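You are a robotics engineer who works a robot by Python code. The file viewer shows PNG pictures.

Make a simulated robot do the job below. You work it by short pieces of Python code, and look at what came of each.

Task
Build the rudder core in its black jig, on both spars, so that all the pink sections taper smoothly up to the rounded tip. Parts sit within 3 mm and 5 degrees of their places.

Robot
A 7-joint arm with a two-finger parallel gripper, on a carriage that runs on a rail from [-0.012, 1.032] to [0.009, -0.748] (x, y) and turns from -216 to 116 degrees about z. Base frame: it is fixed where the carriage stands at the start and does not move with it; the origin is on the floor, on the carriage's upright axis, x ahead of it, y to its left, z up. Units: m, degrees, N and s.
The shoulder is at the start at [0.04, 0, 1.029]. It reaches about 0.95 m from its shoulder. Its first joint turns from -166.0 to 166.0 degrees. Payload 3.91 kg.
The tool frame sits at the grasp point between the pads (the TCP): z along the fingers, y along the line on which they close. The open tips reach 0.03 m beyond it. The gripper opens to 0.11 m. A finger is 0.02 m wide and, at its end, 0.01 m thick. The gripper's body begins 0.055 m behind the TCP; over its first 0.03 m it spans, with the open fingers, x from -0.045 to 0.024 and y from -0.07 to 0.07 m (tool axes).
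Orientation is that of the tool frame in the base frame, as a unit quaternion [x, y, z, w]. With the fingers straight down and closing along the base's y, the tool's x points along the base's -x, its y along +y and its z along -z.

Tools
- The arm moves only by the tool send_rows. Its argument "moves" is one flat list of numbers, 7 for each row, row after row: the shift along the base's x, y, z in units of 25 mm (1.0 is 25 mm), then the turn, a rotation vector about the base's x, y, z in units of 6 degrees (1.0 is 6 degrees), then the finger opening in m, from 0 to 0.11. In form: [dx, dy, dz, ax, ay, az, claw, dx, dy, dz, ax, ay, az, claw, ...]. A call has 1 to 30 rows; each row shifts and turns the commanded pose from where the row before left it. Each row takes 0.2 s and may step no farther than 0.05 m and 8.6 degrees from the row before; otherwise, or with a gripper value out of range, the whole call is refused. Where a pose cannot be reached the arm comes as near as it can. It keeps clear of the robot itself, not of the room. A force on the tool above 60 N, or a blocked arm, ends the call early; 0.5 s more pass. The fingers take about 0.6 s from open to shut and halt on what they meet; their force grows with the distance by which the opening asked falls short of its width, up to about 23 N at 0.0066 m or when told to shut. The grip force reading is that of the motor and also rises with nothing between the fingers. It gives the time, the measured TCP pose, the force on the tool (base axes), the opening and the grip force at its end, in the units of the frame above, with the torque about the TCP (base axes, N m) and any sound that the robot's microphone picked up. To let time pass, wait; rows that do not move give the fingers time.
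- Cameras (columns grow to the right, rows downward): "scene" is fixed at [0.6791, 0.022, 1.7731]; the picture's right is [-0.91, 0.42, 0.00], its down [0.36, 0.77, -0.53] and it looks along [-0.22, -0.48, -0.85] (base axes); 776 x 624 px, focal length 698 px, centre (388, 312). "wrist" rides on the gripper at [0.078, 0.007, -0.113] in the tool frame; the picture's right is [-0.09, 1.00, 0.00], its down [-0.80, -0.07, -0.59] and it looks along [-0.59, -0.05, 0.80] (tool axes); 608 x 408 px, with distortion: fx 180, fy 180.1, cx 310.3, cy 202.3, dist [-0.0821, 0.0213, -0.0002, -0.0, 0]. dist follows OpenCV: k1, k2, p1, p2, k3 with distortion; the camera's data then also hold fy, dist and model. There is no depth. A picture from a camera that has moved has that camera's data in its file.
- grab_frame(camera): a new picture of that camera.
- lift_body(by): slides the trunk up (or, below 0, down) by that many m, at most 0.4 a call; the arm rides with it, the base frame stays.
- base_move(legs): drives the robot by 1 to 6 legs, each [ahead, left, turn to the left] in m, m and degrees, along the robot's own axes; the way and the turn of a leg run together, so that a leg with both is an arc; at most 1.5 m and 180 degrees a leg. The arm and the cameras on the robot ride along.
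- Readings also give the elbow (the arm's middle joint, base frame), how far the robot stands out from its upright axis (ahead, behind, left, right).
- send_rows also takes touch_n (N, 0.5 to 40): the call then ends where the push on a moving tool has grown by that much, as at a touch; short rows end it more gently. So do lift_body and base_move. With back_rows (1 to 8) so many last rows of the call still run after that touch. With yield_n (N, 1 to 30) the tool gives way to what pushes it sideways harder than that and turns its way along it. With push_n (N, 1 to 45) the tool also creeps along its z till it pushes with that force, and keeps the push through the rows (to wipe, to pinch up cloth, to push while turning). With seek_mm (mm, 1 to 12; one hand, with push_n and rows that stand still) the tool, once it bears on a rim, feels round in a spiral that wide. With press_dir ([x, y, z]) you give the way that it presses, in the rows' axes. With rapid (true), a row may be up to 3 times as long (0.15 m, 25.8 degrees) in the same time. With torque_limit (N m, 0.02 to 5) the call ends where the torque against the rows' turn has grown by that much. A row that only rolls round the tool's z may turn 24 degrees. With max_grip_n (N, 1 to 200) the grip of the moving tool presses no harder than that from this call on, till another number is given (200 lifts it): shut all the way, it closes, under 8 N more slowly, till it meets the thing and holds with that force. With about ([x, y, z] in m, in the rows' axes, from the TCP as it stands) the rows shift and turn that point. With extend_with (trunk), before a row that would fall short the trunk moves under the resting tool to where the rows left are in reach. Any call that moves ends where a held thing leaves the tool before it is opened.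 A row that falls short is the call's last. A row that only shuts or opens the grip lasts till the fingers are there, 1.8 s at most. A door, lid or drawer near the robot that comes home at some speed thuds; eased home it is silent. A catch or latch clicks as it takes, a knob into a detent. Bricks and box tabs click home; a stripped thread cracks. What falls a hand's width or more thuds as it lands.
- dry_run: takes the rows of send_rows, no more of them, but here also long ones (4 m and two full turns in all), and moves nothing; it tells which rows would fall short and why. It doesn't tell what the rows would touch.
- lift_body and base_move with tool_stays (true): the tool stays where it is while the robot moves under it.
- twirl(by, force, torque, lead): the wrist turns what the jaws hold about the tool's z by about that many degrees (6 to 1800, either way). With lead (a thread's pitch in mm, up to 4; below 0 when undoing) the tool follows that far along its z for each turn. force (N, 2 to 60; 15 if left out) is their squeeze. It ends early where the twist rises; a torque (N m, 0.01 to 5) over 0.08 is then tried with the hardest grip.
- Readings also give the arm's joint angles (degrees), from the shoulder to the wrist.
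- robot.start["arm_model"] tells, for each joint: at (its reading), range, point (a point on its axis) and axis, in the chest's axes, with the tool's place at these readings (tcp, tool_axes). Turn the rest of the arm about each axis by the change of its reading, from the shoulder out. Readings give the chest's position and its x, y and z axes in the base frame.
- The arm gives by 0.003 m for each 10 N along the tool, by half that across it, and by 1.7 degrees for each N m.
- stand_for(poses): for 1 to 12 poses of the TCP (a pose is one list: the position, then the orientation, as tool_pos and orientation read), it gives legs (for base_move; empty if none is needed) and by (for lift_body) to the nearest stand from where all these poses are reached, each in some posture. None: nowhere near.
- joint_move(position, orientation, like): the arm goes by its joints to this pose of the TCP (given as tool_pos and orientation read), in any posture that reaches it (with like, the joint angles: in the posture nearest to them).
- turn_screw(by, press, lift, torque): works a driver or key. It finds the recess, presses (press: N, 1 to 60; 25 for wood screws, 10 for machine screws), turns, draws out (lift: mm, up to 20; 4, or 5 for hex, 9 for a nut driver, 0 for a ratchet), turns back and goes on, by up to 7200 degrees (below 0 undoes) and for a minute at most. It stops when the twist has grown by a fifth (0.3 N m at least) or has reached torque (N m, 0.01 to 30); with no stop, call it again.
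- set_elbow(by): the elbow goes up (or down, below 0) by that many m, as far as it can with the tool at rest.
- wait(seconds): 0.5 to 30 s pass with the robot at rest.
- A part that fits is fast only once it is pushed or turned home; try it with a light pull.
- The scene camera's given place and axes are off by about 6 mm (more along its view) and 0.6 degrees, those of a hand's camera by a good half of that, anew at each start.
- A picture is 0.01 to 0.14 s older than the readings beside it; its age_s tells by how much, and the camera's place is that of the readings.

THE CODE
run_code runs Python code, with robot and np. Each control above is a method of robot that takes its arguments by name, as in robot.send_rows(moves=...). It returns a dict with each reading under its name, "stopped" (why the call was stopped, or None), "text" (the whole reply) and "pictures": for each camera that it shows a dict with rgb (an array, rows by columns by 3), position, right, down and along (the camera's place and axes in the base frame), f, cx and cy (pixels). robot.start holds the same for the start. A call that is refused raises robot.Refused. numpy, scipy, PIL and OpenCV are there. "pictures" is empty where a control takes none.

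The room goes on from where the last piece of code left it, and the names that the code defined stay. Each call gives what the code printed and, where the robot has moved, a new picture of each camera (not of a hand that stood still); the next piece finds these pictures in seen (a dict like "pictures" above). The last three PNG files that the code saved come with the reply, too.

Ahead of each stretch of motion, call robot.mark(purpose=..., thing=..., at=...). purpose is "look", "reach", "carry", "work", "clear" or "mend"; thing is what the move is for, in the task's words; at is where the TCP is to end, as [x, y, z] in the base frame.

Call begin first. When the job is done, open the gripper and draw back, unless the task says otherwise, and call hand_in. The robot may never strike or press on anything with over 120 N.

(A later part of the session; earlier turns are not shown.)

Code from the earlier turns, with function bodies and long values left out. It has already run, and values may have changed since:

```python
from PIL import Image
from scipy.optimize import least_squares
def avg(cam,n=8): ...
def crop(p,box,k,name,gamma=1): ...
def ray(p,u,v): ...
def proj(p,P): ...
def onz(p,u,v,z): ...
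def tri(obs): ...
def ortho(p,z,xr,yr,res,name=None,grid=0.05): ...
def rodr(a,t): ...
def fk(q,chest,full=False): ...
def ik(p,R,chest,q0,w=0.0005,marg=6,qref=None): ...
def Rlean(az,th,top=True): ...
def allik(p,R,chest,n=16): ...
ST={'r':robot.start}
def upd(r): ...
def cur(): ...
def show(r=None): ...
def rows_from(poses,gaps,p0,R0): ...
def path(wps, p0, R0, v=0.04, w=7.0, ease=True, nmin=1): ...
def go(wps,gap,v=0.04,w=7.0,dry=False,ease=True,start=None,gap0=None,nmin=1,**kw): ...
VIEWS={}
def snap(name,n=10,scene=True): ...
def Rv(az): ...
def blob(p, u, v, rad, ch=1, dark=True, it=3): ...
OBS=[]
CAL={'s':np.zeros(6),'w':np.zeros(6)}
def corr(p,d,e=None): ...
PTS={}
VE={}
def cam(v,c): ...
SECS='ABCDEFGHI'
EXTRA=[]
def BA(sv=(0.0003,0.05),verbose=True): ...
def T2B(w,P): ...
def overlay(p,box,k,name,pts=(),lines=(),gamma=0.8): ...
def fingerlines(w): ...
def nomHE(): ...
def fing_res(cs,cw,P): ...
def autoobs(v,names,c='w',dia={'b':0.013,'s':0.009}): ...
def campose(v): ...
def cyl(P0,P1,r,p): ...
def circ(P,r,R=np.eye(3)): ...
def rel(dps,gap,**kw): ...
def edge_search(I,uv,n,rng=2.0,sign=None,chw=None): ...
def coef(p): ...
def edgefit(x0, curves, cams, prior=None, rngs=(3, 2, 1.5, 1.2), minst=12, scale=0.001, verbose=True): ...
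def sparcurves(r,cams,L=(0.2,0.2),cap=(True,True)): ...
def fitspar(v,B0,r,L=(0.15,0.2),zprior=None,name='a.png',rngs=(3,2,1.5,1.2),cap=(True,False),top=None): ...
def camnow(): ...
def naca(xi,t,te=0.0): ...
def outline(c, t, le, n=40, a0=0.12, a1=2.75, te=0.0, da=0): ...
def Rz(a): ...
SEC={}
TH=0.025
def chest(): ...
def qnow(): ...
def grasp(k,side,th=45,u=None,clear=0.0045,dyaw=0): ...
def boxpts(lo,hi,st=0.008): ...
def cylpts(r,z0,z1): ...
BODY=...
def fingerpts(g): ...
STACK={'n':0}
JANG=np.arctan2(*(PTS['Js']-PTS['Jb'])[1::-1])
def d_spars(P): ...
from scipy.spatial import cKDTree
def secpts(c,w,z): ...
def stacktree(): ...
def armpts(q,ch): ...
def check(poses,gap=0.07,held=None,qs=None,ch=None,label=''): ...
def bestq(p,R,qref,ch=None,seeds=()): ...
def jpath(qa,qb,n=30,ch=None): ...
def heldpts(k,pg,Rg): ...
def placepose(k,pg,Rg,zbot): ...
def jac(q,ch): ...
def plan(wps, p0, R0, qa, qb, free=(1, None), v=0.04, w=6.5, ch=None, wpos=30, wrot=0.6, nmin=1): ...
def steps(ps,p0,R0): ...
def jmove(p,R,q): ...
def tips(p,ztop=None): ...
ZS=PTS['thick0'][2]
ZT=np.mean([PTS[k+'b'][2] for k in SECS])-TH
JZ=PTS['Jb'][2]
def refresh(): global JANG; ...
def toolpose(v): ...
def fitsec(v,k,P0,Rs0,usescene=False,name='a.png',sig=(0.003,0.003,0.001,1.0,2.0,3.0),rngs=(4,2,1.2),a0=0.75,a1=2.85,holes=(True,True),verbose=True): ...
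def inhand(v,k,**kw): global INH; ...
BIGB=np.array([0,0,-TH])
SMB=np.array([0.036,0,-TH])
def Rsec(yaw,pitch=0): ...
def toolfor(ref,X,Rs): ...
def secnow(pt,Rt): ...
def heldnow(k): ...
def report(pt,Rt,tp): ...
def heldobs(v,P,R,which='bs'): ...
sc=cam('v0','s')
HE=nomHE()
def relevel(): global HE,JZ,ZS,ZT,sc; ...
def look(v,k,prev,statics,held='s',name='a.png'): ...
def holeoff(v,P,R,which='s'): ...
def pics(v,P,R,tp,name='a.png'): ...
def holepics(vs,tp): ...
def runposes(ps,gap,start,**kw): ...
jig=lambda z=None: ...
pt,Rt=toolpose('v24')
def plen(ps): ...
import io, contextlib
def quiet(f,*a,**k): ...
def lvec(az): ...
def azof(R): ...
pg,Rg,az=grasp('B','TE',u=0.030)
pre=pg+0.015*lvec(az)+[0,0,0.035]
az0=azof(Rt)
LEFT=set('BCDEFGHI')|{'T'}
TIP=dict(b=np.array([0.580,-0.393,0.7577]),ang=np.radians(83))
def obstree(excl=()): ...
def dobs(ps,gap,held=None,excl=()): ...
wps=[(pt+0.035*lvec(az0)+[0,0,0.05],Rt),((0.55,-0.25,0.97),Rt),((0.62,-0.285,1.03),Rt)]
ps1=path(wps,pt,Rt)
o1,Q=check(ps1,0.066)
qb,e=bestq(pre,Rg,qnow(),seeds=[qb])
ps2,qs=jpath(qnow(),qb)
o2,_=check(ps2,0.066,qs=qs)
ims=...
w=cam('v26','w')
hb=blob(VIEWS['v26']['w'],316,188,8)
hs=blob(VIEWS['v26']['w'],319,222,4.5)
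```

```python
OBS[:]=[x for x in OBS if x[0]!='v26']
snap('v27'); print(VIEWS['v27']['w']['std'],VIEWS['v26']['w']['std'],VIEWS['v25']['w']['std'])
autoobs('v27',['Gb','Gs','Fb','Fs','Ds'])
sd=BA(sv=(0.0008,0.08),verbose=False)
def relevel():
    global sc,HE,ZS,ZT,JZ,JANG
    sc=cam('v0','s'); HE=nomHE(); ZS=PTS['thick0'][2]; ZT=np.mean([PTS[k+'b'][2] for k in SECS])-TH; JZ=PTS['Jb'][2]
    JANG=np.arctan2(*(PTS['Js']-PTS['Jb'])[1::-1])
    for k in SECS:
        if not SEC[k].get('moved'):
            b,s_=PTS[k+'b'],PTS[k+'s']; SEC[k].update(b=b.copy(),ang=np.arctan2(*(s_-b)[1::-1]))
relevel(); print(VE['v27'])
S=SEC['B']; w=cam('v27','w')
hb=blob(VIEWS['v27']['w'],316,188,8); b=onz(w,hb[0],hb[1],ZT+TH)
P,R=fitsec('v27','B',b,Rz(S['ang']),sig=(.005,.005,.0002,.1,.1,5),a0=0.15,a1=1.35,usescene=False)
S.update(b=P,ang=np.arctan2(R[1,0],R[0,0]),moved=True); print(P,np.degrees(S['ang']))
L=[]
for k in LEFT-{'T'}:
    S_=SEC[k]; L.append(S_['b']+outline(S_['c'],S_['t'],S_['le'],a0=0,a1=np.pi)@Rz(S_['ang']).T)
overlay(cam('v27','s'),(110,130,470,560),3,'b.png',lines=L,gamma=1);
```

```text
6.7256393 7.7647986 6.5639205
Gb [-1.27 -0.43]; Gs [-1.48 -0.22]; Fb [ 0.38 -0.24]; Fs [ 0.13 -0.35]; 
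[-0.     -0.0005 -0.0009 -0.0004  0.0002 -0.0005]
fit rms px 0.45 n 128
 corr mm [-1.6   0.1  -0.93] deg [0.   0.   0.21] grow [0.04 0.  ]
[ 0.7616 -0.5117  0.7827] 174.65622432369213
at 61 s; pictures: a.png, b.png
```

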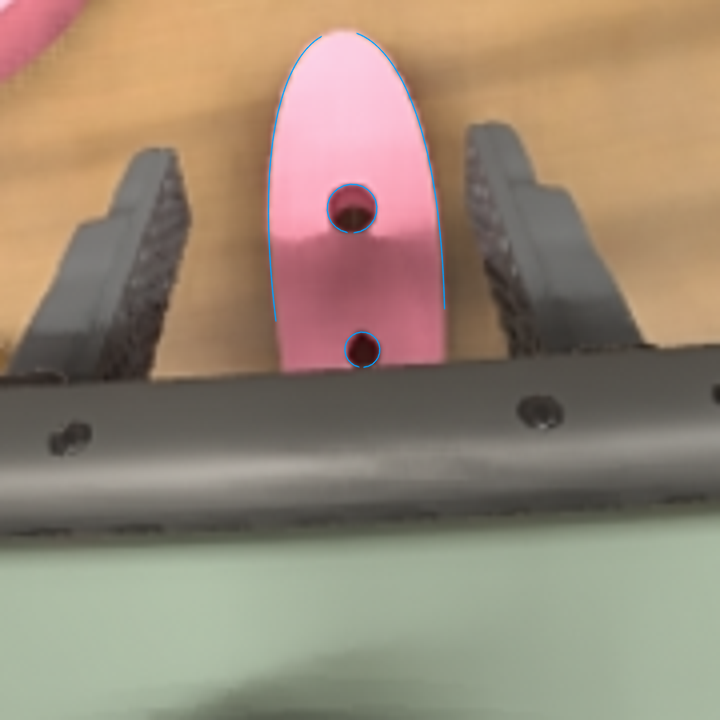

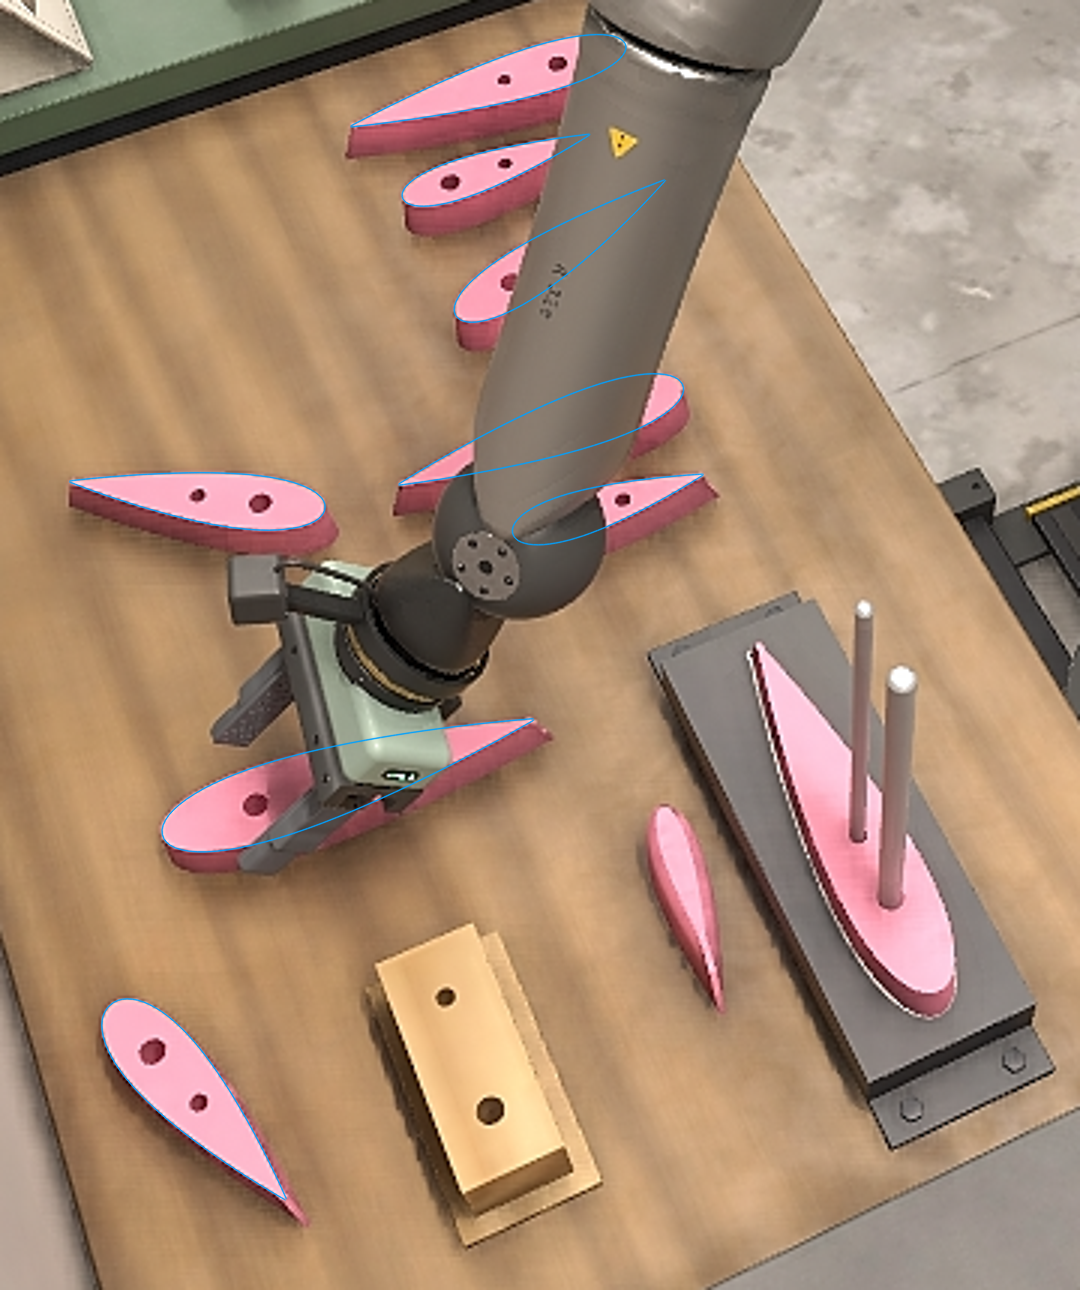

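```python
pg,Rg,az=grasp('B','TE',u=0.030); pt,Rt=toolpose('v27')
wps=[(pg+[0.006,0,0.02],Rg),(pg,Rg)]
ps=path(wps,pt,Rt,v=0.015); o,Q=check(ps,0.062); dobs(ps,0.062)
assert o[:,:4].min()>0.02
robot.mark(purpose='reach',thing='second pink section',at=pg.tolist())
go(wps,0.060,gap0=0.064,start=(pt,Rt),v=0.015)
snap('v28'); autoobs('v28',['Gb','Gs','Fb','Fs']); sd=BA(sv=(0.0008,0.08),verbose=False); relevel()
pt,Rt=toolpose('v28'); print(pt-pg)
P,R=fitsec('v28','B',S['b'],Rz(S['ang']),sig=(.005,.005,.0005,.2,.2,5),a0=0.15,a1=1.35)
print('in hand',Rt.T@(P-pt))
```

```text
min: body,fing,held,arm to core | zbody zheld zarm | -xmax ymin -ikerr
   [ 0.087  0.163  0.163  0.082  0.798  0.763  0.881 -0.768 -0.577 -0.   ] [4 4 4 4 4 4 4 0 2 1] n 5 J end [  18.   65.   25.   97. -150.   30.  -44.]
   others: body,fing,held [0.015 0.01  0.01 ] [4 4 4]
stop: None | t 62.6 pos [0.71, -0.5067, 0.7907] q [0.923, -0.043, 0.383, 0.019] F [0.2, -0.4, 0.3] T [-0.01, 0.04, 0.0] gap 0.06 grip 0.0 
   J [17.8, 65.4, 24.8, 96.8, -150.0, 30.5, -43.8] elbow [0.3953, -0.5988, 1.2355]
    {"joints allow a turn about the tool's z of": [290.0, -160.0]}
Gb [ 0.53 -0.19]; Gs [ 0.62 -0.15]; Fb [ 0.01 -0.34]; Fs [-0.04 -0.41]; 
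[-0.0002  0.0011 -0.0009]
fit rms px 0.17 n 128
 corr mm [ 4.32  0.35 -0.02] deg [ 0.    0.02 -0.11] grow [0.03 0.  ]
in hand [0.0277 0.0014 0.039 ]
at 63 s; pictures: scene, wrist, a.png
```

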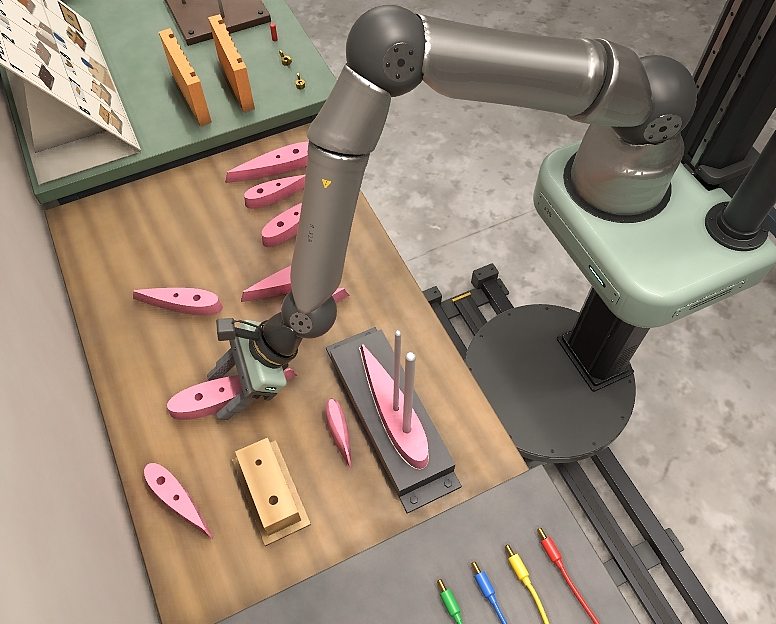

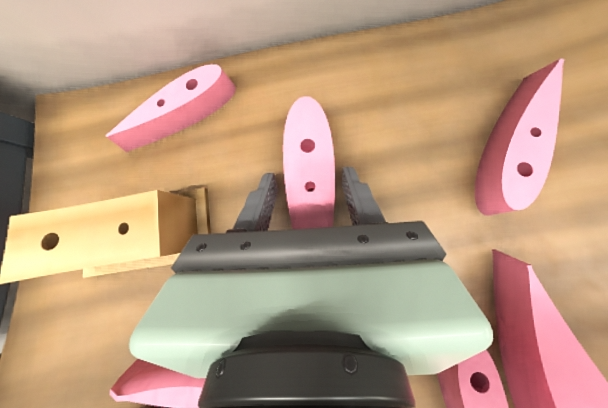

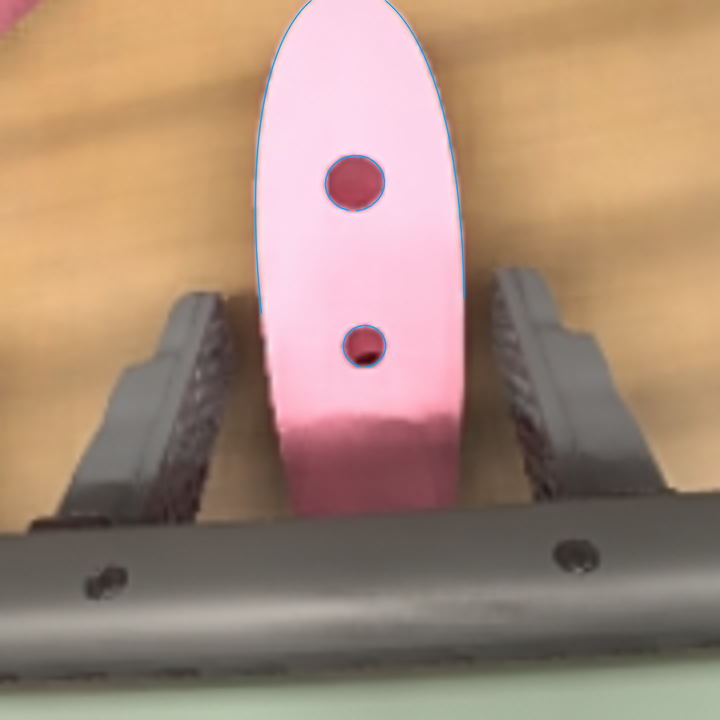

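```python
S.update(b=P,ang=np.arctan2(R[1,0],R[0,0]))
snap('v29',6); VE['v29']=VE['v28'].copy()
P2,R2=fitsec('v29','B',S['b'],Rz(S['ang']),sig=(.005,.005,.0005,.2,.2,5),a0=0.15,a1=1.35,name=None)
assert np.linalg.norm(P2-P)<0.0007
pg,Rg,az=grasp('B','TE',u=0.030); d=pg-pt; print(d)
rel([(d[0],d[1],0),(0,0,0)],0.052)
rel([(0,0,0)],0.0)
snap('v30'); autoobs('v30',['Gb','Gs','Fb','Fs']); sd=BA(sv=(0.0008,0.08),verbose=False); relevel()
pt,Rt=toolpose('v30')
TEK=dict(a0=0.15,a1=1.25)
P,R=fitsec('v30','B',S['b'],Rz(S['ang']),sig=(.003,.003,.0005,.5,.5,3),**TEK)
INH=(Rt.T@(P-pt),Rt.T@R); print(INH)
tp=tips(VIEWS['v30']['s']); print((tp-jig(ZS))*1000,np.linalg.norm(tp[0]-tp[1]))
held=heldnow('B')
for via,azl in (((0.69,-0.52,0.90),180),((0.66,-0.53,0.98),190),((0.63,-0.53,1.04),200)):
    ps=path([(pt+[0,0,.03],Rt),(via,Rlean(azl,45))],pt,Rt); o,Q=check(ps,0.045,held)
    pp,Rp=toolfor(SMB,tp[1]+[0,0,0.035],Rsec(JANG,0)); qp,e=bestq(pp,Rp,Q[-1],seeds=[np.array([12,23,7,117,-128,-58,-131.])])
    ps,qs=jpath(Q[-1],qp); check(ps,0.045,held=held,qs=qs); print(np.array([np.r_[p,(R_@INH[1])[2,2]] for p,R_ in ps])[::6].round(3))
```

```text
fit rms px 0.15 n 128
 corr mm [-0.01 -0.   -0.01] deg [ 0.    0.02 -0.01] grow [0.03 0.  ]
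[-0.0042 -0.0009  0.0008]
stop: None | t 63.2 pos [0.7059, -0.5059, 0.7916] q [0.923, -0.043, 0.383, 0.019] F [-0.5, 0.4, -0.2] T [-0.02, 0.04, 0.02] gap 0.0526 grip 0.0 
   J [18.3, 65.3, 25.0, 97.6, -150.6, 31.0, -43.4] elbow [0.3916, -0.5988, 1.2381]
    {"joints allow a turn about the tool's z of": [290.0, -150.0]}
stop: None | t 64.0 pos [0.706, -0.5059, 0.7916] q [0.923, -0.043, 0.383, 0.019] F [0.9, 0.0, 0.2] T [0.02, 0.01, -0.02] gap 0.042 grip 14.8 
   J [18.3, 65.3, 25.0, 97.6, -150.6, 31.0, -43.4] elbow [0.3916, -0.5988, 1.2381]
    {'mean force': [-0.09, -0.06, 0.06], "joints allow a turn about the tool's z of": [290.0, -150.0]}
Gb [1.15 0.1 ]; Gs [ 1.25 -0.1 ]; Fb [ 1.24 -0.09]; Fs [ 1.25 -0.09]; 
fit rms px 0.16 n 128
 corr mm [-0.03  0.63  0.05] deg [ 0.    0.09 -0.11] grow [0.03 0.  ]
(array([0.0301, 0.    , 0.0414]), array([[-0.7081, -0.0046,  0.7061],
       [-0.0045,  1.    ,  0.002 ],
       [-0.7061, -0.0017, -0.7081]]))
[[-0.251   0.9792  0.    ]
 [-0.7161  2.1529  0.    ]] 0.03473499809895061
 min: body,fing,held,arm to core | zbody zheld zarm | -xmax ymin -ikerr
   [ 0.11   0.165  0.104  0.098  0.834  0.795  0.918 -0.809 -0.594 -0.   ] [0 0 1 0 0 0 0 0 2 0] n 3 J end [  22.   49.   26.  106. -149.   21.  -46.]
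 min: body,fing,held,arm to core | zbody zheld zarm | -xmax ymin -ikerr
   [ 0.054  0.009  0.009  0.115  0.906  0.867  0.99  -0.792 -0.594  0.   ] [18 25 26  0  0  0  0  0  0  0] n 30 J end [  25.   20.   29.  112. -137.  -58. -115.]
[[ 0.69  -0.52   0.9    1.   ]
 [ 0.667 -0.486  0.932  0.994]
 [ 0.634 -0.45   0.972  0.988]
 [ 0.593 -0.416  1.017  0.988]
 [ 0.543 -0.386  1.067  0.996]]
 min: body,fing,held,arm to core | zbody zheld zarm | -xmax ymin -ikerr
   [ 0.099  0.162  0.105  0.096  0.819  0.779  0.902 -0.809 -0.619 -0.   ] [0 0 0 0 0 0 0 0 5 4] n 6 J end [  33.   39.   34.  112. -157.   10.  -48.]
 min: body,fing,held,arm to core | zbody zheld zarm | -xmax ymin -ikerr
   [ 0.071  0.015  0.01   0.16   0.986  0.947  1.054 -0.761 -0.619  0.   ] [16 24 25  0  0  0  0  0  0  0] n 30 J end [  30.   21.   35.  112. -139.  -56. -113.]
[[ 0.66  -0.53   0.98   1.   ]
 [ 0.635 -0.494  0.994  0.995]
 [ 0.605 -0.458  1.016  0.989]
 [ 0.571 -0.422  1.044  0.99 ]
 [ 0.532 -0.389  1.079  0.996]]
 min: body,fing,held,arm to core | zbody zheld zarm | -xmax ymin -ikerr
   [ 0.098  0.162  0.106  0.096  0.817  0.778  0.901 -0.809 -0.631 -0.   ] [0 0 0 0 0 0 0 0 7 5] n 8 J end [  47.   33.   46.  115. -161.   -1.  -53.]
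 min: body,fing,held,arm to core | zbody zheld zarm | -xmax ymin -ikerr
   [ 0.092  0.023  0.012  0.203  1.046  1.     1.054 -0.727 -0.631  0.   ] [15 23 24 16  0  7  0  0  0  0] n 30 J end [  33.   22.   39.  112. -141.  -55. -112.]
[[ 0.63  -0.53   1.04   1.   ]
 [ 0.608 -0.494  1.042  0.996]
 [ 0.582 -0.459  1.051  0.992]
 [ 0.554 -0.424  1.066  0.992]
 [ 0.523 -0.391  1.089  0.997]]
at 64 s; pictures: scene, wrist, a.png
```

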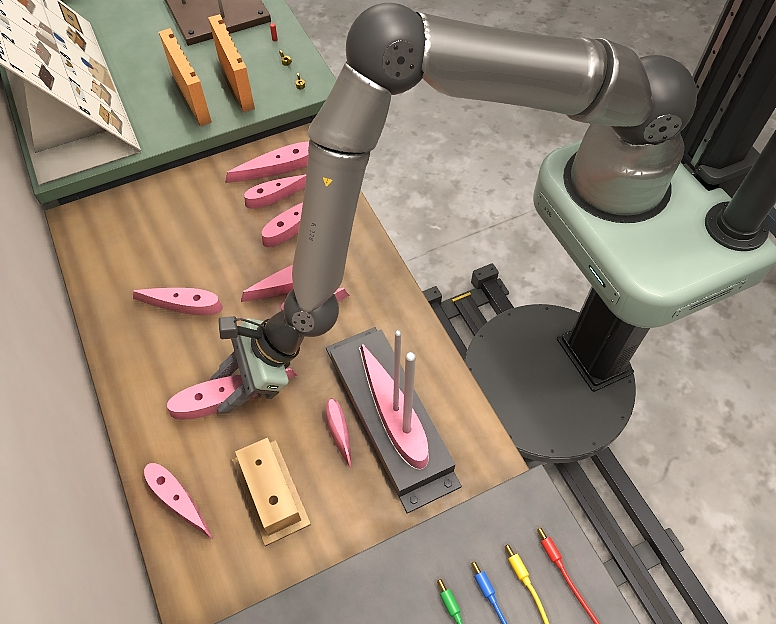

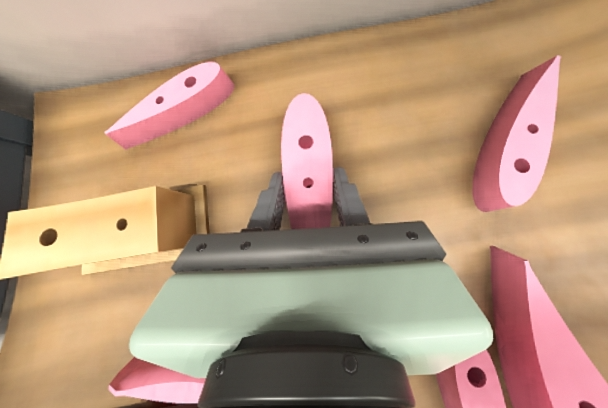

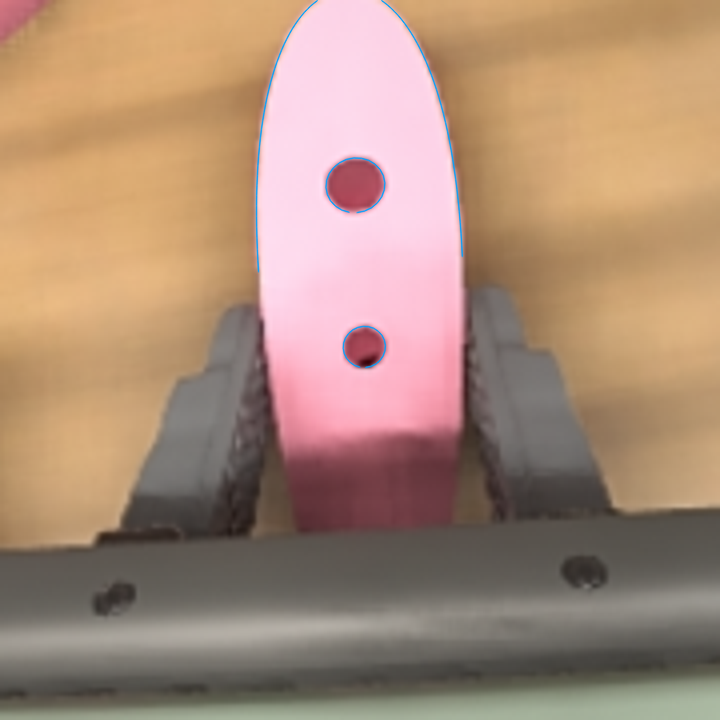

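```python
def threadpose(tp,dz,pitch=0):
    yaw=np.arctan2(*(tp[1]-tp[0])[1::-1]); return toolfor((BIGB+SMB)/2,tp.mean(0)+[0,0,dz],Rsec(yaw,pitch))
pp,Rp=threadpose(tp,0.012); azp=azof(Rp); print(pp,azp)
for wps in ([(pt+[0,0,.03],Rt),((0.68,-0.525,0.91),Rlean(185,45)),((0.60,-0.50,1.05),Rlean(220,45)),((0.52,-0.41,1.115),Rlean(260,45)),(pp+[0,0,.018],Rp),(pp,Rp)],
            [(pt+[0,0,.03],Rt),((0.68,-0.525,0.91),Rlean(185,50)),((0.60,-0.50,1.05),Rlean(220,52)),((0.52,-0.41,1.115),Rlean(260,47)),(pp+[0,0,.018],Rp),(pp,Rp)],
            [(pt+[0,0,.03],Rt),((0.68,-0.525,0.91),Rlean(185,41)),((0.60,-0.50,1.05),Rlean(220,40)),((0.52,-0.41,1.115),Rlean(260,44)),(pp+[0,0,.018],Rp),(pp,Rp)]):
    ps=path(wps,pt,Rt); o,Q=check(ps,0.045,held); print(Q[::2].round(), o[:,2].round(3))
    print(robot.dry_run(moves=rows_from(ps,[0]*len(ps),pt,Rt))['text'])
```

```text
[ 0.4969 -0.3658  1.0891] 269.97928315751017
 min: body,fing,held,arm to core | zbody zheld zarm | -xmax ymin -ikerr
   [ 0.094  0.025  0.013  0.096  0.819  0.779  0.902 -0.809 -0.633 -0.   ] [15 15 15  0  0  0  0  0  8  4] n 16 J end [  51.   35.   64.  114. -161.  -45.  -96.]
[[  18.   62.   25.   99. -148.   30.  -44.]
 [  26.   51.   29.  107. -154.   21.  -46.]
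 [  39.   43.   40.  113. -161.    9.  -54.]
 [  52.   38.   53.  115. -161.   -6.  -66.]
 [  59.   36.   61.  115. -161.  -20.  -75.]
 [  61.   34.   65.  113. -161.  -33.  -83.]
 [  59.   34.   67.  112. -161.  -43.  -89.]
 [  52.   34.   66.  113. -161.  -47.  -95.]] [0.105 0.104 0.109 0.125 0.149 0.174 0.172 0.153 0.131 0.105 0.079 0.056 0.041 0.037 0.029 0.013]
every row is in reach
 min: body,fing,held,arm to core | zbody zheld zarm | -xmax ymin -ikerr
   [ 0.094  0.025  0.013  0.096  0.819  0.779  0.902 -0.809 -0.642 -0.   ] [15 15 15  0  0  0  0  0  8  3] n 16 J end [  51.   35.   64.  114. -161.  -45.  -96.]
[[  18.   62.   25.   99. -148.   30.  -44.]
 [  29.   52.   32.  109. -161.   26.  -43.]
 [  48.   49.   51.  115. -161.   16.  -61.]
 [  60.   45.   62.  118. -161.    1.  -72.]
 [  65.   42.   67.  117. -161.  -16.  -80.]
 [  65.   39.   69.  115. -161.  -31.  -85.]
 [  61.   36.   69.  113. -161.  -42.  -90.]
 [  52.   34.   66.  113. -161.  -47.  -95.]] [0.105 0.105 0.108 0.122 0.143 0.167 0.172 0.153 0.13  0.105 0.08  0.058 0.043 0.038 0.03  0.013]
every row is in reach
 min: body,fing,held,arm to core | zbody zheld zarm | -xmax ymin -ikerr
   [ 0.094  0.025  0.013  0.096  0.819  0.779  0.902 -0.809 -0.627 -0.   ] [15 15 15  0  0  0  0  0  8  5] n 16 J end [  51.   35.   64.  114. -161.  -45.  -96.]
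[[  18.   62.   25.   99. -148.   30.  -44.]
 [  22.   49.   24.  105. -149.   15.  -48.]
 [  32.   40.   32.  110. -156.    2.  -54.]
 [  45.   34.   44.  113. -161.  -11.  -62.]
 [  54.   32.   55.  113. -161.  -24.  -73.]
 [  59.   32.   62.  112. -161.  -35.  -81.]
 [  58.   32.   66.  112. -161.  -44.  -89.]
 [  52.   34.   66.  113. -161.  -47.  -95.]] [0.105 0.104 0.11  0.13  0.156 0.18  0.172 0.153 0.13  0.104 0.078 0.055 0.04  0.036 0.03  0.013]
every row is in reach
at 64 s; pictures: scene, wrist
```

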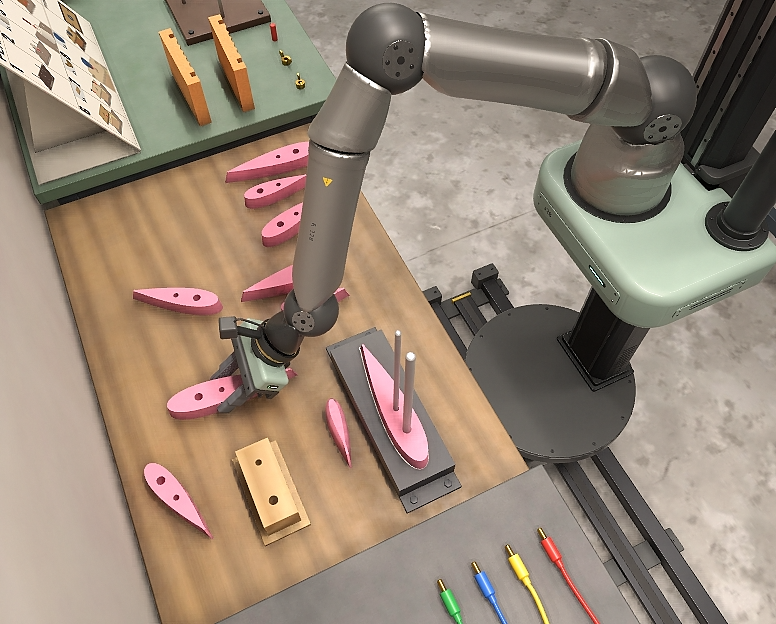

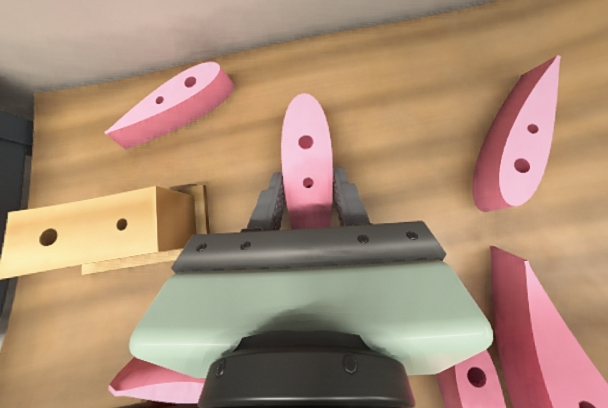

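```python
wl=[(pt+[0,0,.03],Rt),((0.675,-0.525,0.95),Rlean(183,44))]
ps=path(wl,pt,Rt); o,Q=check(ps,0.045,held)
ph,Rh=threadpose(tp,0.052); ph=ph+[0.004,-0.004,0]
qp,e=bestq(ph,Rh,np.array([14,18,12,112,-130,-60,-126.])); ps,qs=jpath(Q[-1],qp,40); o,_=check(ps,0.045,held=held,qs=qs)
pe,Re=toolfor(BIGB,np.r_[PTS['Jb'][:2],JZ+TH],Rsec(JANG))
psd=path([(pe,Re)],ph,Rh,v=0.03); q=qp
for p_,R_ in psd: q,e=ik(p_,R_,chest(),q,marg=3)
print('at seat',q.round(),e); check(psd,0.045,qs=[q]*len(psd))
assert o[:,:4].min()>0.022
robot.mark(purpose='carry',thing='second pink section',at=pe.tolist())
go(wl,0.0,start=(pt,Rt))
ps,qs=jpath(qnow(),qp,40); o,_=check(ps,0.045,held=held,qs=qs); assert o[:,:4].min()>0.02
jmove(ph,Rh,qp)
snap('v31')
P,R=inhand('v31','B',sig=(0.003,0.003,0.002,1.5,3,3),**TEK); pt,Rt=toolpose('v31'); report(pt,Rt,tp); holeoff('v31',P,R,'bs')
```

```text
min: body,fing,held,arm to core | zbody zheld zarm | -xmax ymin -ikerr
   [ 0.1    0.162  0.105  0.096  0.82   0.78   0.904 -0.809 -0.604 -0.   ] [0 0 1 0 0 0 0 0 4 1] n 5 J end [  24.   42.   26.  110. -148.   14.  -48.]
 min: body,fing,held,arm to core | zbody zheld zarm | -xmax ymin -ikerr
   [ 0.065  0.022  0.019  0.132  0.958  0.915  1.042 -0.777 -0.604  0.   ] [22 33 34  0  0  1  0  0  0  0] n 40 J end [  10.   17.   10.  110. -132.  -64. -117.]
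at seat [  13.   50.   14.  114. -118.  -39. -151.] 2.1215810767950385e-05
 min: body,fing,held,arm to core | zbody zheld zarm | -xmax ymin -ikerr
   [ 0.019  0.005  0.005  0.1    0.858  0.823  0.942 -0.575 -0.543  0.   ] [9 9 9 0 9 9 0 0 0 0] n 10 J end [  13.   50.   14.  114. -118.  -39. -151.]
Traceback (most recent call last):
  File "code54", line 10, in <module>
    assert o[:,:4].min()>0.022
           ^^^^^^^^^^^^^^^^^^^
AssertionError
at 64 s; pictures: none, as the robot has not moved
```

```python
ph,Rh=threadpose(tp,0.045); ph=ph+[0.015,-0.05,0]; Rh=Rz(np.radians(-8))@Rh
wl=[(pt+[0,0,.03],Rt),((0.675,-0.535,0.96),Rlean(183,44))]
ps=path(wl,pt,Rt); o,Q=check(ps,0.045,held)
qp,e=bestq(ph,Rh,np.array([18,16,12,116,-132,-58,-118.])); ps,qs=jpath(Q[-1],qp,40); o,_=check(ps,0.045,held=held,qs=qs)
assert o[:,:4].min()>0.025
robot.mark(purpose='carry',thing='second pink section',at=pe.tolist())
go(wl,0.0,start=(pt,Rt))
ps,qs=jpath(qnow(),qp,40); o,_=check(ps,0.045,held=held,qs=qs); assert o[:,:4].min()>0.022
jmove(ph,Rh,qp)
snap('v31')
P,R=inhand('v31','B',sig=(0.003,0.003,0.002,1.5,3,3),**TEK); pt,Rt=toolpose('v31'); report(pt,Rt,tp); holeoff('v31',P,R,'bs')
```

```text
min: body,fing,held,arm to core | zbody zheld zarm | -xmax ymin -ikerr
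   [ 0.098  0.162  0.105  0.096  0.816  0.777  0.9   -0.809 -0.614 -0.   ] [0 0 1 0 0 0 0 0 5 1] n 6 J end [  25.   40.   26.  110. -148.   13.  -48.]
 min: body,fing,held,arm to core | zbody zheld zarm | -xmax ymin -ikerr
   [ 0.09   0.051  0.031  0.145  0.968  0.925  1.052 -0.777 -0.614  0.   ] [23 34 36  0  0  2  0  0  0  0] n 40 J end [  16.   17.   10.  112. -130.  -61. -117.]
stop: None | t 65.7 pos [0.6742, -0.5339, 0.9614] q [0.926, 0.024, 0.376, -0.012] F [-0.8, 0.1, -0.2] T [0.03, 0.0, 0.03] gap 0.0421 grip 15.1 
   J [26.8, 40.4, 28.0, 109.9, -145.8, 13.0, -51.1] elbow [0.2978, -0.6097, 1.3764]
    {"joints allow a turn about the tool's z of": [310.0, -140.0]}
 min: body,fing,held,arm to core | zbody zheld zarm | -xmax ymin -ikerr
   [ 0.09   0.051  0.031  0.147  0.969  0.927  1.053 -0.775 -0.615  0.   ] [23 34 36  0  0  2  0  0  0  0] n 40 J end [  16.   17.   10.  112. -130.  -61. -117.]
stop: None | t 68.7 pos [0.5121, -0.416, 1.1231] q [0.697, 0.606, 0.29, -0.248] F [0.5, 0.4, -0.6] T [0.0, 0.03, 0.0] gap 0.0421 grip 14.4 
   J [17.2, 16.6, 11.4, 112.3, -130.4, -60.8, -117.1] elbow [0.1854, -0.5387, 1.4614]
fit rms px 0.20 n 123
 corr mm [-0.09 -0.04 -0.7 ] deg [0.09 0.28 0.04] grow [0.13 0.  ]
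big-tip [ 22.7 -48.9  44.8] small-tip [ 17.7 -49.8  44.6] yaw -8.8 pitch 0.4 roll 0.3
scene says [[-0.2 -2.5  0. ]
 [-0.3 -2.8  0. ]]
at 69 s; pictures: scene, wrist, a.png
```

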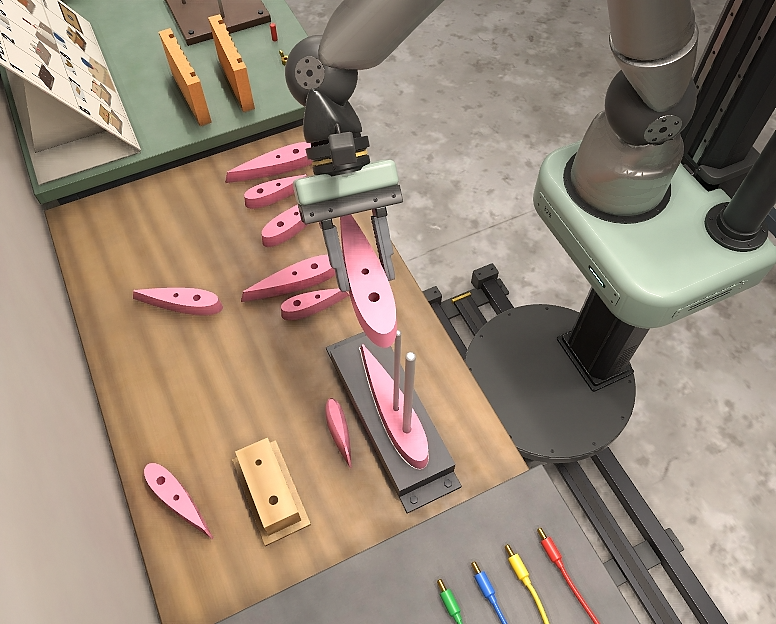

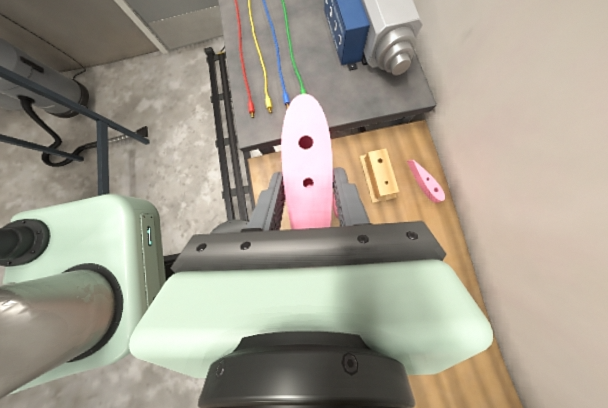

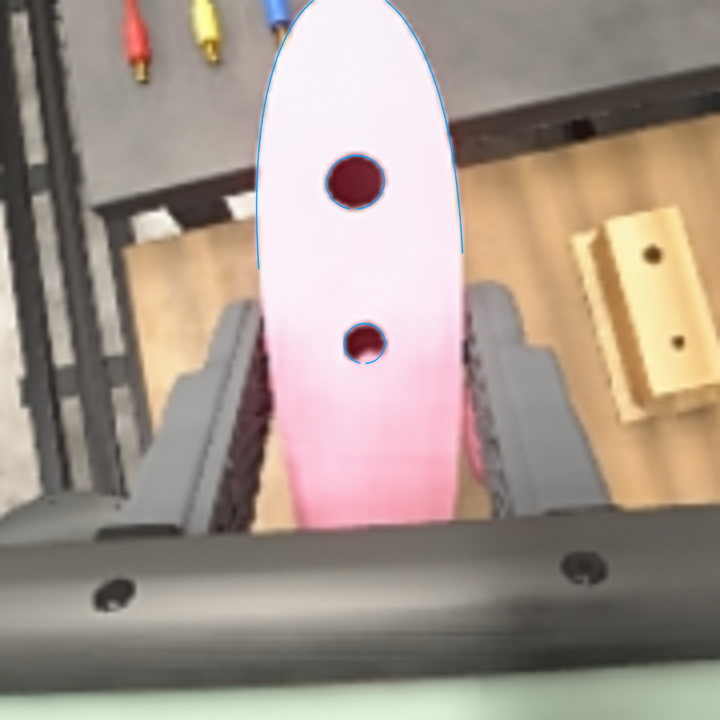

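```python
for n,uv in (('Kb',(273.2,500.0)),('Ks',(258.5,462.3))):
    o=blob(VIEWS['v25']['s'],*uv,6.5 if n=='Kb' else 5); OBS.append(('v25','s',n,o[0],o[1])); PTS[n]=onz(sc,o[0],o[1],0.8065)
for v in ('v10','v12','v13','v18','v19','v20','v22','v23','v24','v28','v30','v31'):
    autoobs(v,['Kb','Ks']+(['Gb','Gs'] if v in('v10','v12','v20','v22','v23','v24','v31') else [])+(['Bb','Bs'] if v in('v10','v12','v20','v22','v23','v24') else []))
heldobs('v31',P,R,'bs')
# held holes: known depth from the hand camera
HELD=[]
def addheld(v,P,R,which):
    p=cam(v,'w')
    for h in which:
        X=P+R@[.036 if h=='s' else 0,0,0]; HELD.append((v,'h'+h+v,np.linalg.norm(X-p['position'])))
addheld('v31',P,R,'bs')
for v in ('v18','v19'): HELD.append((v,'hs'+v,None))
def BA(sv=(0.0008,0.08),verbose=True):
    names=sorted({o[2] for o in OBS if sum(1 for x in OBS if x[2]==o[2])>=2})
    vs=sorted({o[0] for o in OBS if o[1]=='w'})
    x0=np.r_[CAL['s'],CAL['w'],np.concatenate([VE.get(v,np.zeros(6)) for v in vs]),np.concatenate([PTS[n] for n in names])]
    ni={n:i for i,n in enumerate(names)}; groups={}
    for o in OBS:
        if o[2] in ni: groups.setdefault((o[0] if o[1]=='w' else 'v0',o[1]),[]).append(o)
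    G=[(v,c,np.array([ni[o[2]] for o in os_]),np.array([o[3:5] for o in os_]),os_) for (v,c),os_ in groups.items()]
    def f(x,rep=False):
        cs,cw=x[:6],x[6:12]; ve=x[12:12+6*len(vs)].reshape(-1,6); P=x[12+6*len(vs):].reshape(-1,3)
        r=[cs[:3]/0.006,cs[3:]/np.radians(.6),cw[:3]/0.003,cw[3:]/np.radians(.35),(ve[:,:3]/sv[0]).ravel(),(ve[:,3:]/np.radians(sv[1])).ravel()]
        for v,c,idx,uv,os_ in G:
            p=corr(VIEWS[v][c],cs if c=='s' else cw,ve[vs.index(v)] if c=='w' else None)
            e=proj(p,P[idx])-uv
            if rep and np.abs(e).max()>0.4: print(v,c,'rms %.2f'%np.sqrt((e**2).mean()),[(o[2],np.round(k,1).tolist()) for o,k in zip(os_,e) if np.abs(k).max()>0.4])
            r.append(e.ravel()/0.2)
            if c=='w': r.append([(np.linalg.norm(P[ni[n]]-p['position'])-d)/0.0006 for vv,n,d in HELD if vv==v and d is not None and n in ni])
        zs=np.array([P[ni[k+h],2] for k in SECS for h in 'bs' if k+h in ni]); r.append((zs-zs.mean())/0.0003)
        ds=np.array([np.linalg.norm(P[ni[k+'b']]-P[ni[k+'s']]) for k in SECS+'J' if k+'b' in ni and k+'s' in ni]); r.append((ds-0.036)/0.0002)
        r.append([(P[ni['Jb'],2]-P[ni['Js'],2])/0.0001,(P[ni['Kb'],2]-P[ni['Ks'],2])/0.0001])
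        for g in EXTRA: r.append(g(cs,cw,None))
        return np.concatenate(r)
    s=least_squares(f,x0,loss='soft_l1',f_scale=2,x_scale=0.001,max_nfev=12)
    x=s.x; CAL['s']=x[:6];CAL['w']=x[6:12]
    for i,v in enumerate(vs): VE[v]=x[12+6*i:18+6*i]
    for n,i in ni.items(): PTS[n]=x[12+6*len(vs):].reshape(-1,3)[i]
    if verbose:
        f(x,True)
        for c in 'sw': print(c,CAL[c][:3]*1000,np.degrees(CAL[c][3:]))
        for v in sorted(vs,key=lambda s:int(s[1:])): print(v,np.r_[VE[v][:3]*1000,np.degrees(VE[v][3:])].round(2).tolist())
import time; t0=time.time(); BA(); relevel(); print(time.time()-t0,ZS,ZT,JZ,PTS['Jb'])
tp=tips(VIEWS['v30']['s'])
P,R=inhand('v31','B',sig=(0.003,0.003,0.002,1.5,3,3),**TEK); pt,Rt=toolpose('v31'); report(pt,Rt,tp); holeoff('v31',P,R,'bs')
```

```text
Kb [-0.32  0.39]; Ks [-0.27  0.56]; Gb [0.   0.33]; Gs [-0.05  0.27]; Bb [-0.11  0.23]; Bs [-0.05  0.24]; 
Kb [0.34 0.44]; Ks [0.5  0.64]; Gb [1.15 0.28]; Gs [1.06 0.15]; Bb [2.   0.87]; Bs [1.83 0.98]; 
Kb [-0.39  0.21]; Ks [-0.31  0.36]; 
Kb [-0.31 -0.02]; Ks [-0.29 -0.18]; 
Kb [-0.32 -0.12]; Ks [-0.21 -0.1 ]; 
Kb [-0.76  0.19]; Ks [-0.8   0.07]; Gb [-0.55  0.14]; Gs [-0.42  0.03]; Bb [-0.39  0.03]; Bs [-0.45 -0.12]; 
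Kb [-0.52 -0.47]; Ks [-0.45 -0.59]; Gb [-0.01 -0.62]; Gs [-0.   -0.59]; Bb [-0.07 -0.62]; Bs [-0.09 -0.58]; 
Kb [-0.02 -1.08]; Ks [-0.02 -1.35]; Gb [ 0.81 -1.14]; Gs [ 0.93 -1.18]; Bb [ 0.74 -1.31]; Bs [ 0.79 -1.31]; 
Kb [-0.65  0.07]; Ks [-0.74 -0.3 ]; Gb [ 0.36 -0.09]; Gs [ 0.51 -0.06]; Bb [ 0.08 -0.23]; Bs [ 0.22 -0.26]; 
Kb [-1.39  0.03]; Ks [-1.09 -0.15]; 
Kb [-2.29  0.25]; Ks [-1.38  0.01]; 
Kb [-0.62 -1.42]; Ks [-0.66 -1.39]; Gb [-0.74 -1.31]; Gs [-0.84 -1.29]; 
hbv31 scene offset px [-0.76 -1.76] mm [-0.2 -2.5  0. ]
hsv31 scene offset px [-0.78 -1.89] mm [-0.3 -2.8  0. ]
s [-2.7845  4.4263  5.7623] [-0.0828 -0.1337 -0.1211]
w [ 1.6162 -1.2694 -2.1223] [-0.4635  0.2137 -0.0899]
v2 [-0.1, 0.0, -0.23, -0.02, 0.03, -0.01]
v3 [0.55, -0.42, 0.18, -0.03, -0.03, 0.02]
v4 [-0.49, -0.3, -0.12, -0.04, 0.01, -0.05]
v5 [-0.02, -0.33, 0.19, -0.0, 0.03, -0.02]
v6 [0.19, -0.01, -0.26, 0.0, -0.0, 0.04]
v8 [-0.51, 0.03, -0.36, -0.01, 0.03, -0.02]
v9 [-0.05, -0.48, 0.4, -0.04, -0.01, -0.01]
v10 [-0.17, -0.25, -0.2, -0.02, 0.02, -0.01]
v12 [0.21, -0.56, 0.76, -0.06, -0.07, 0.03]
v13 [-0.62, -0.94, 0.09, -0.08, 0.02, -0.02]
v14 [-0.07, 0.18, -0.37, 0.01, 0.01, -0.04]
v15 [0.33, 0.73, 0.14, 0.02, -0.01, -0.01]
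v18 [-0.53, 0.38, 0.3, 0.06, 0.07, 0.0]
v19 [0.11, 1.07, 0.19, 0.03, -0.0, 0.08]
v20 [-0.45, 0.4, -0.36, 0.03, 0.04, 0.03]
v22 [-0.18, 0.73, -0.15, 0.05, -0.0, 0.06]
v23 [1.0, 0.78, -0.13, 0.05, -0.02, 0.1]
v24 [0.32, -0.18, 0.11, 0.03, -0.02, 0.0]
v27 [0.21, -0.6, -0.96, -0.03, 0.0, -0.03]
v28 [-0.01, 0.16, 0.4, 0.06, 0.06, -0.01]
v30 [0.24, 1.04, 0.15, 0.02, -0.02, -0.02]
v31 [0.06, -1.49, 0.31, -0.09, -0.04, -0.06]
10.24023175239563 1.0447022292230543 0.7596463047945156 0.7946049013359266 [ 0.4969 -0.3168  0.7946]
fit rms px 0.20 n 123
 corr mm [ 0.35 -0.04  0.54] deg [ 0.05  0.09 -0.03] grow [0.14 0.  ]
big-tip [ 22.8 -50.9  44.9] small-tip [ 17.7 -51.8  44.7] yaw -8.9 pitch 0.4 roll 0.4
scene says [[-0.2 -0.3  0. ]
 [-0.2 -0.6  0. ]]
at 69 s; pictures: a.png
```

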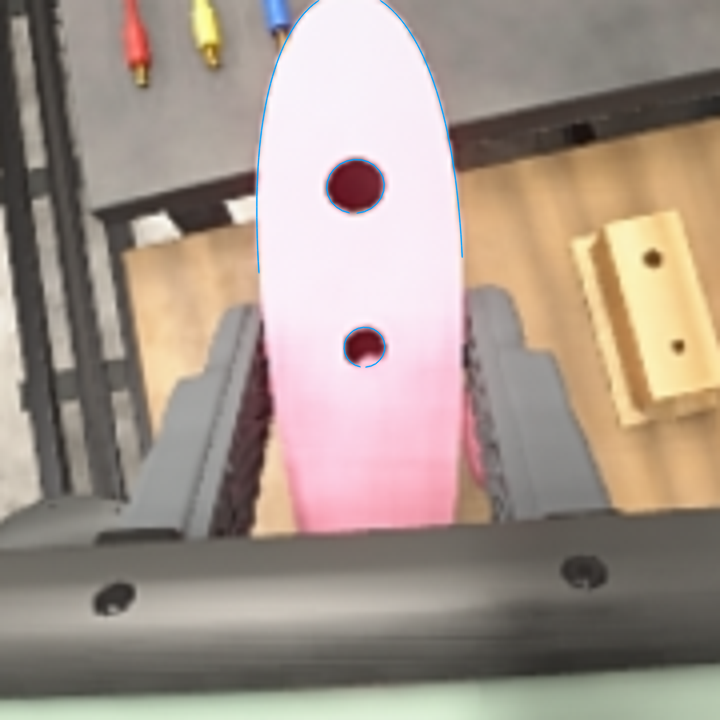

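```python
def approach(k,vprev,v,dz=0.006,pitch=0,off=(0,0,0),up=0.012,kw=None):
    global P,R,pt,Rt,OFF
    kw=TEK if kw is None else kw
    pt,Rt=toolpose(vprev); pp,Rp=threadpose(tp,dz,pitch); pp=pp-np.array(off)
    d=np.linalg.norm((pp-pt)[:2]); wps=[(pp+[0,0,up]+0.12*np.r_[(pt-pp)[:2],0],Rp),(pp,Rp)] if d>0.01 else [(pp,Rp)]
    ps=path(wps,pt,Rt,v=0.018); o,Q=quiet(check,ps,0.04,heldnow(k)); print('clear',o[:,2].round(3),Q[-1].round())
    go(wps,0.0,start=(pt,Rt),v=0.018)
    snap(v); VE[v]=VE[vprev]*0.7
    P,R=inhand(v,k,sig=(0.002,0.002,0.0005,1,1.5,3),name=None,verbose=False,**kw); pt,Rt=toolpose(v); report(pt,Rt,tp)
approach('B','v31','v32',off=(-.0002,-.0004,0))
OFF=holeoff('v32',P,R,'bs'); pics('v32',P,R,tp)
```

```text
clear [0.044 0.036 0.024 0.014 0.008] [  13.   21.   15.  114. -131.  -57. -121.]
stop: None | t 70.1 pos [0.4974, -0.3659, 1.0842] q [0.654, 0.655, 0.267, -0.27] F [0.7, -0.1, 0.2] T [-0.04, -0.02, -0.03] gap 0.0421 grip 15.2 
   J [13.2, 20.5, 14.4, 113.8, -131.1, -57.8, -121.0] elbow [0.2122, -0.531, 1.45]
    {"joints allow a turn about the tool's z of": [300.0, -50.0]}
 corr mm [0.15 0.03 0.1 ] deg [ 0.    0.26 -0.02] grow [0.11 0.  ]
big-tip [1.  0.4 7.2] small-tip [ 1.  -0.9  7. ] yaw -0.6 pitch 0.3 roll -0.3
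scene says [[-1.2 -0.5  0. ]
 [-1.4 -0.7  0. ]]
at 70 s; pictures: scene, wrist, a.png
```

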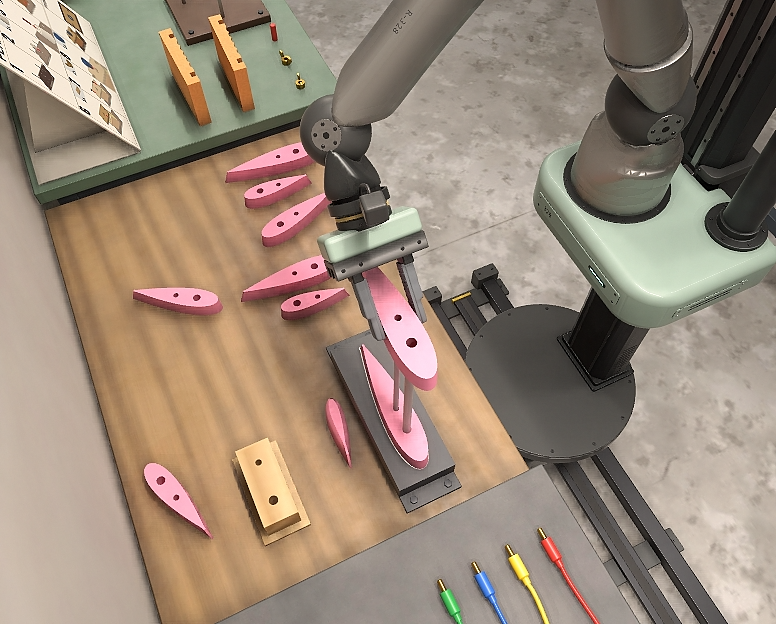

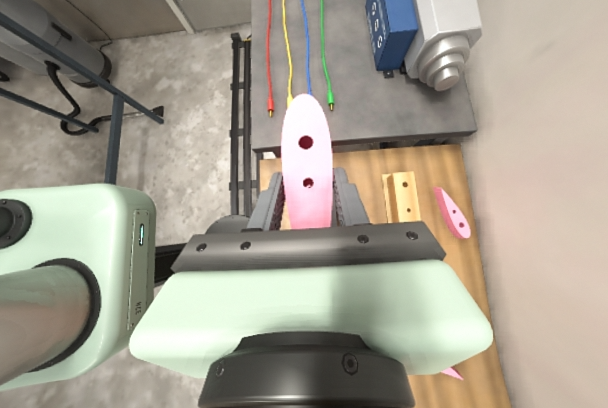

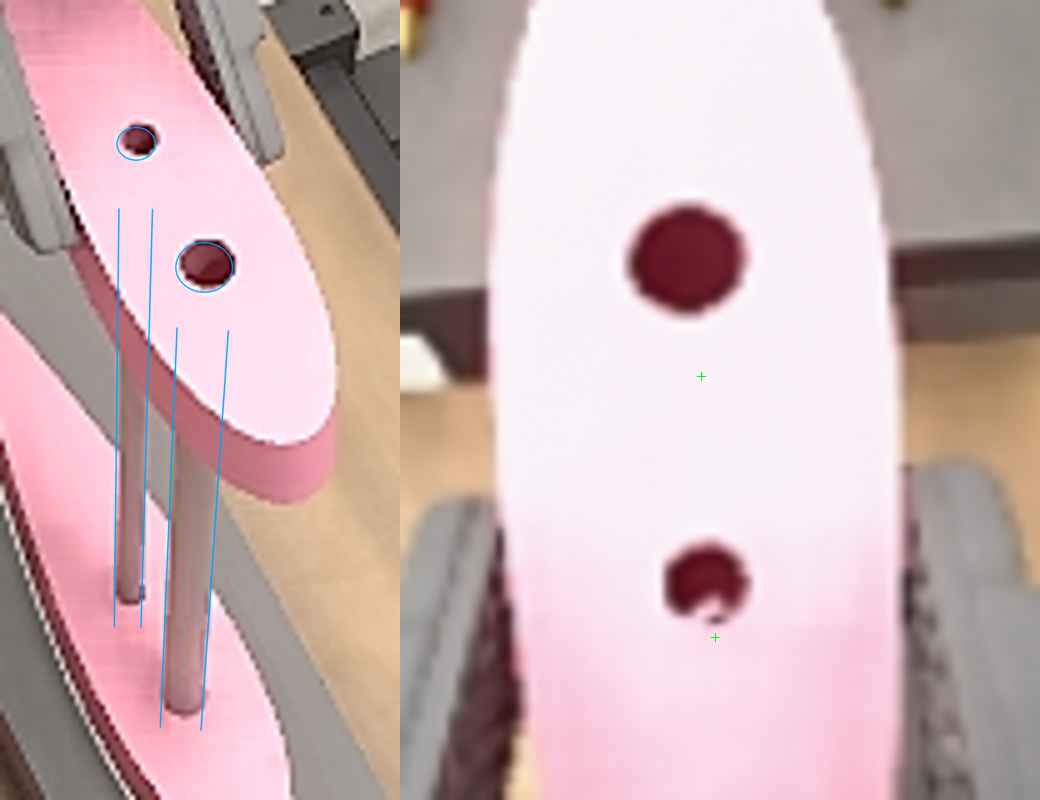

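```python
def thread(k,vprev,v,off,kw=None,depth=0.033):
    global P,R,pt,Rt
    kw=TEK if kw is None else kw
    pt,Rt=toolpose(vprev); P,R=secnow(pt,Rt); m=P+R@((BIGB+SMB)/2)+off
    d=tp.mean(0)-m; h=-d[2]; print('shift',(d*1000).round(1))
    rows=[(d[0],d[1],-min(0.003,h*0.45))]; z=h+rows[0][2]
    while z>-0.005: rows.append((0,0,-.003)); z-=.003
    while z>-depth: rows.append((0,0,-.005)); z-=.005
    r=rel(rows,0.0,touch_n=4)
    snap(v); VE[v]=VE[vprev].copy(); VE[v][:3]+=off*[1,1,0]*0.6
    P,R=inhand(v,k,sig=(0.002,0.002,0.001,1,3,3),name=None,verbose=False,holes=(False,False),**kw); pt,Rt=toolpose(v); report(pt,Rt,jig())
    pics(v,P,R,tp); return r
thread('B','v32','v33',OFF); print((tips(VIEWS['v33']['s'])-jig(ZS))*1000)
```

```text
shift [ 0.3  0.8 -7.1]
stop: None | t 72.7 pos [0.4975, -0.3637, 1.0401] q [0.654, 0.655, 0.267, -0.27] F [0.6, 0.0, -0.8] T [-0.03, 0.01, 0.01] gap 0.0421 grip 14.6 
   J [11.7, 25.2, 13.0, 115.6, -128.3, -53.4, -127.0] elbow [0.2392, -0.5333, 1.4365]
    {"joints allow a turn about the tool's z of": [310.0, -70.0]}
 corr mm [ 0.06 -0.02  0.12] deg [-0.01 -0.12 -0.01] grow [0.07 0.  ]
big-tip [  0.2   0.4 211.6] small-tip [ -0.2   0.3 211.5] yaw -0.6 pitch 0.1 roll -0.1
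[[-0.1915  1.8966  0.    ]
 [-0.009   2.117   0.    ]]
at 73 s; pictures: scene, wrist, a.png
```

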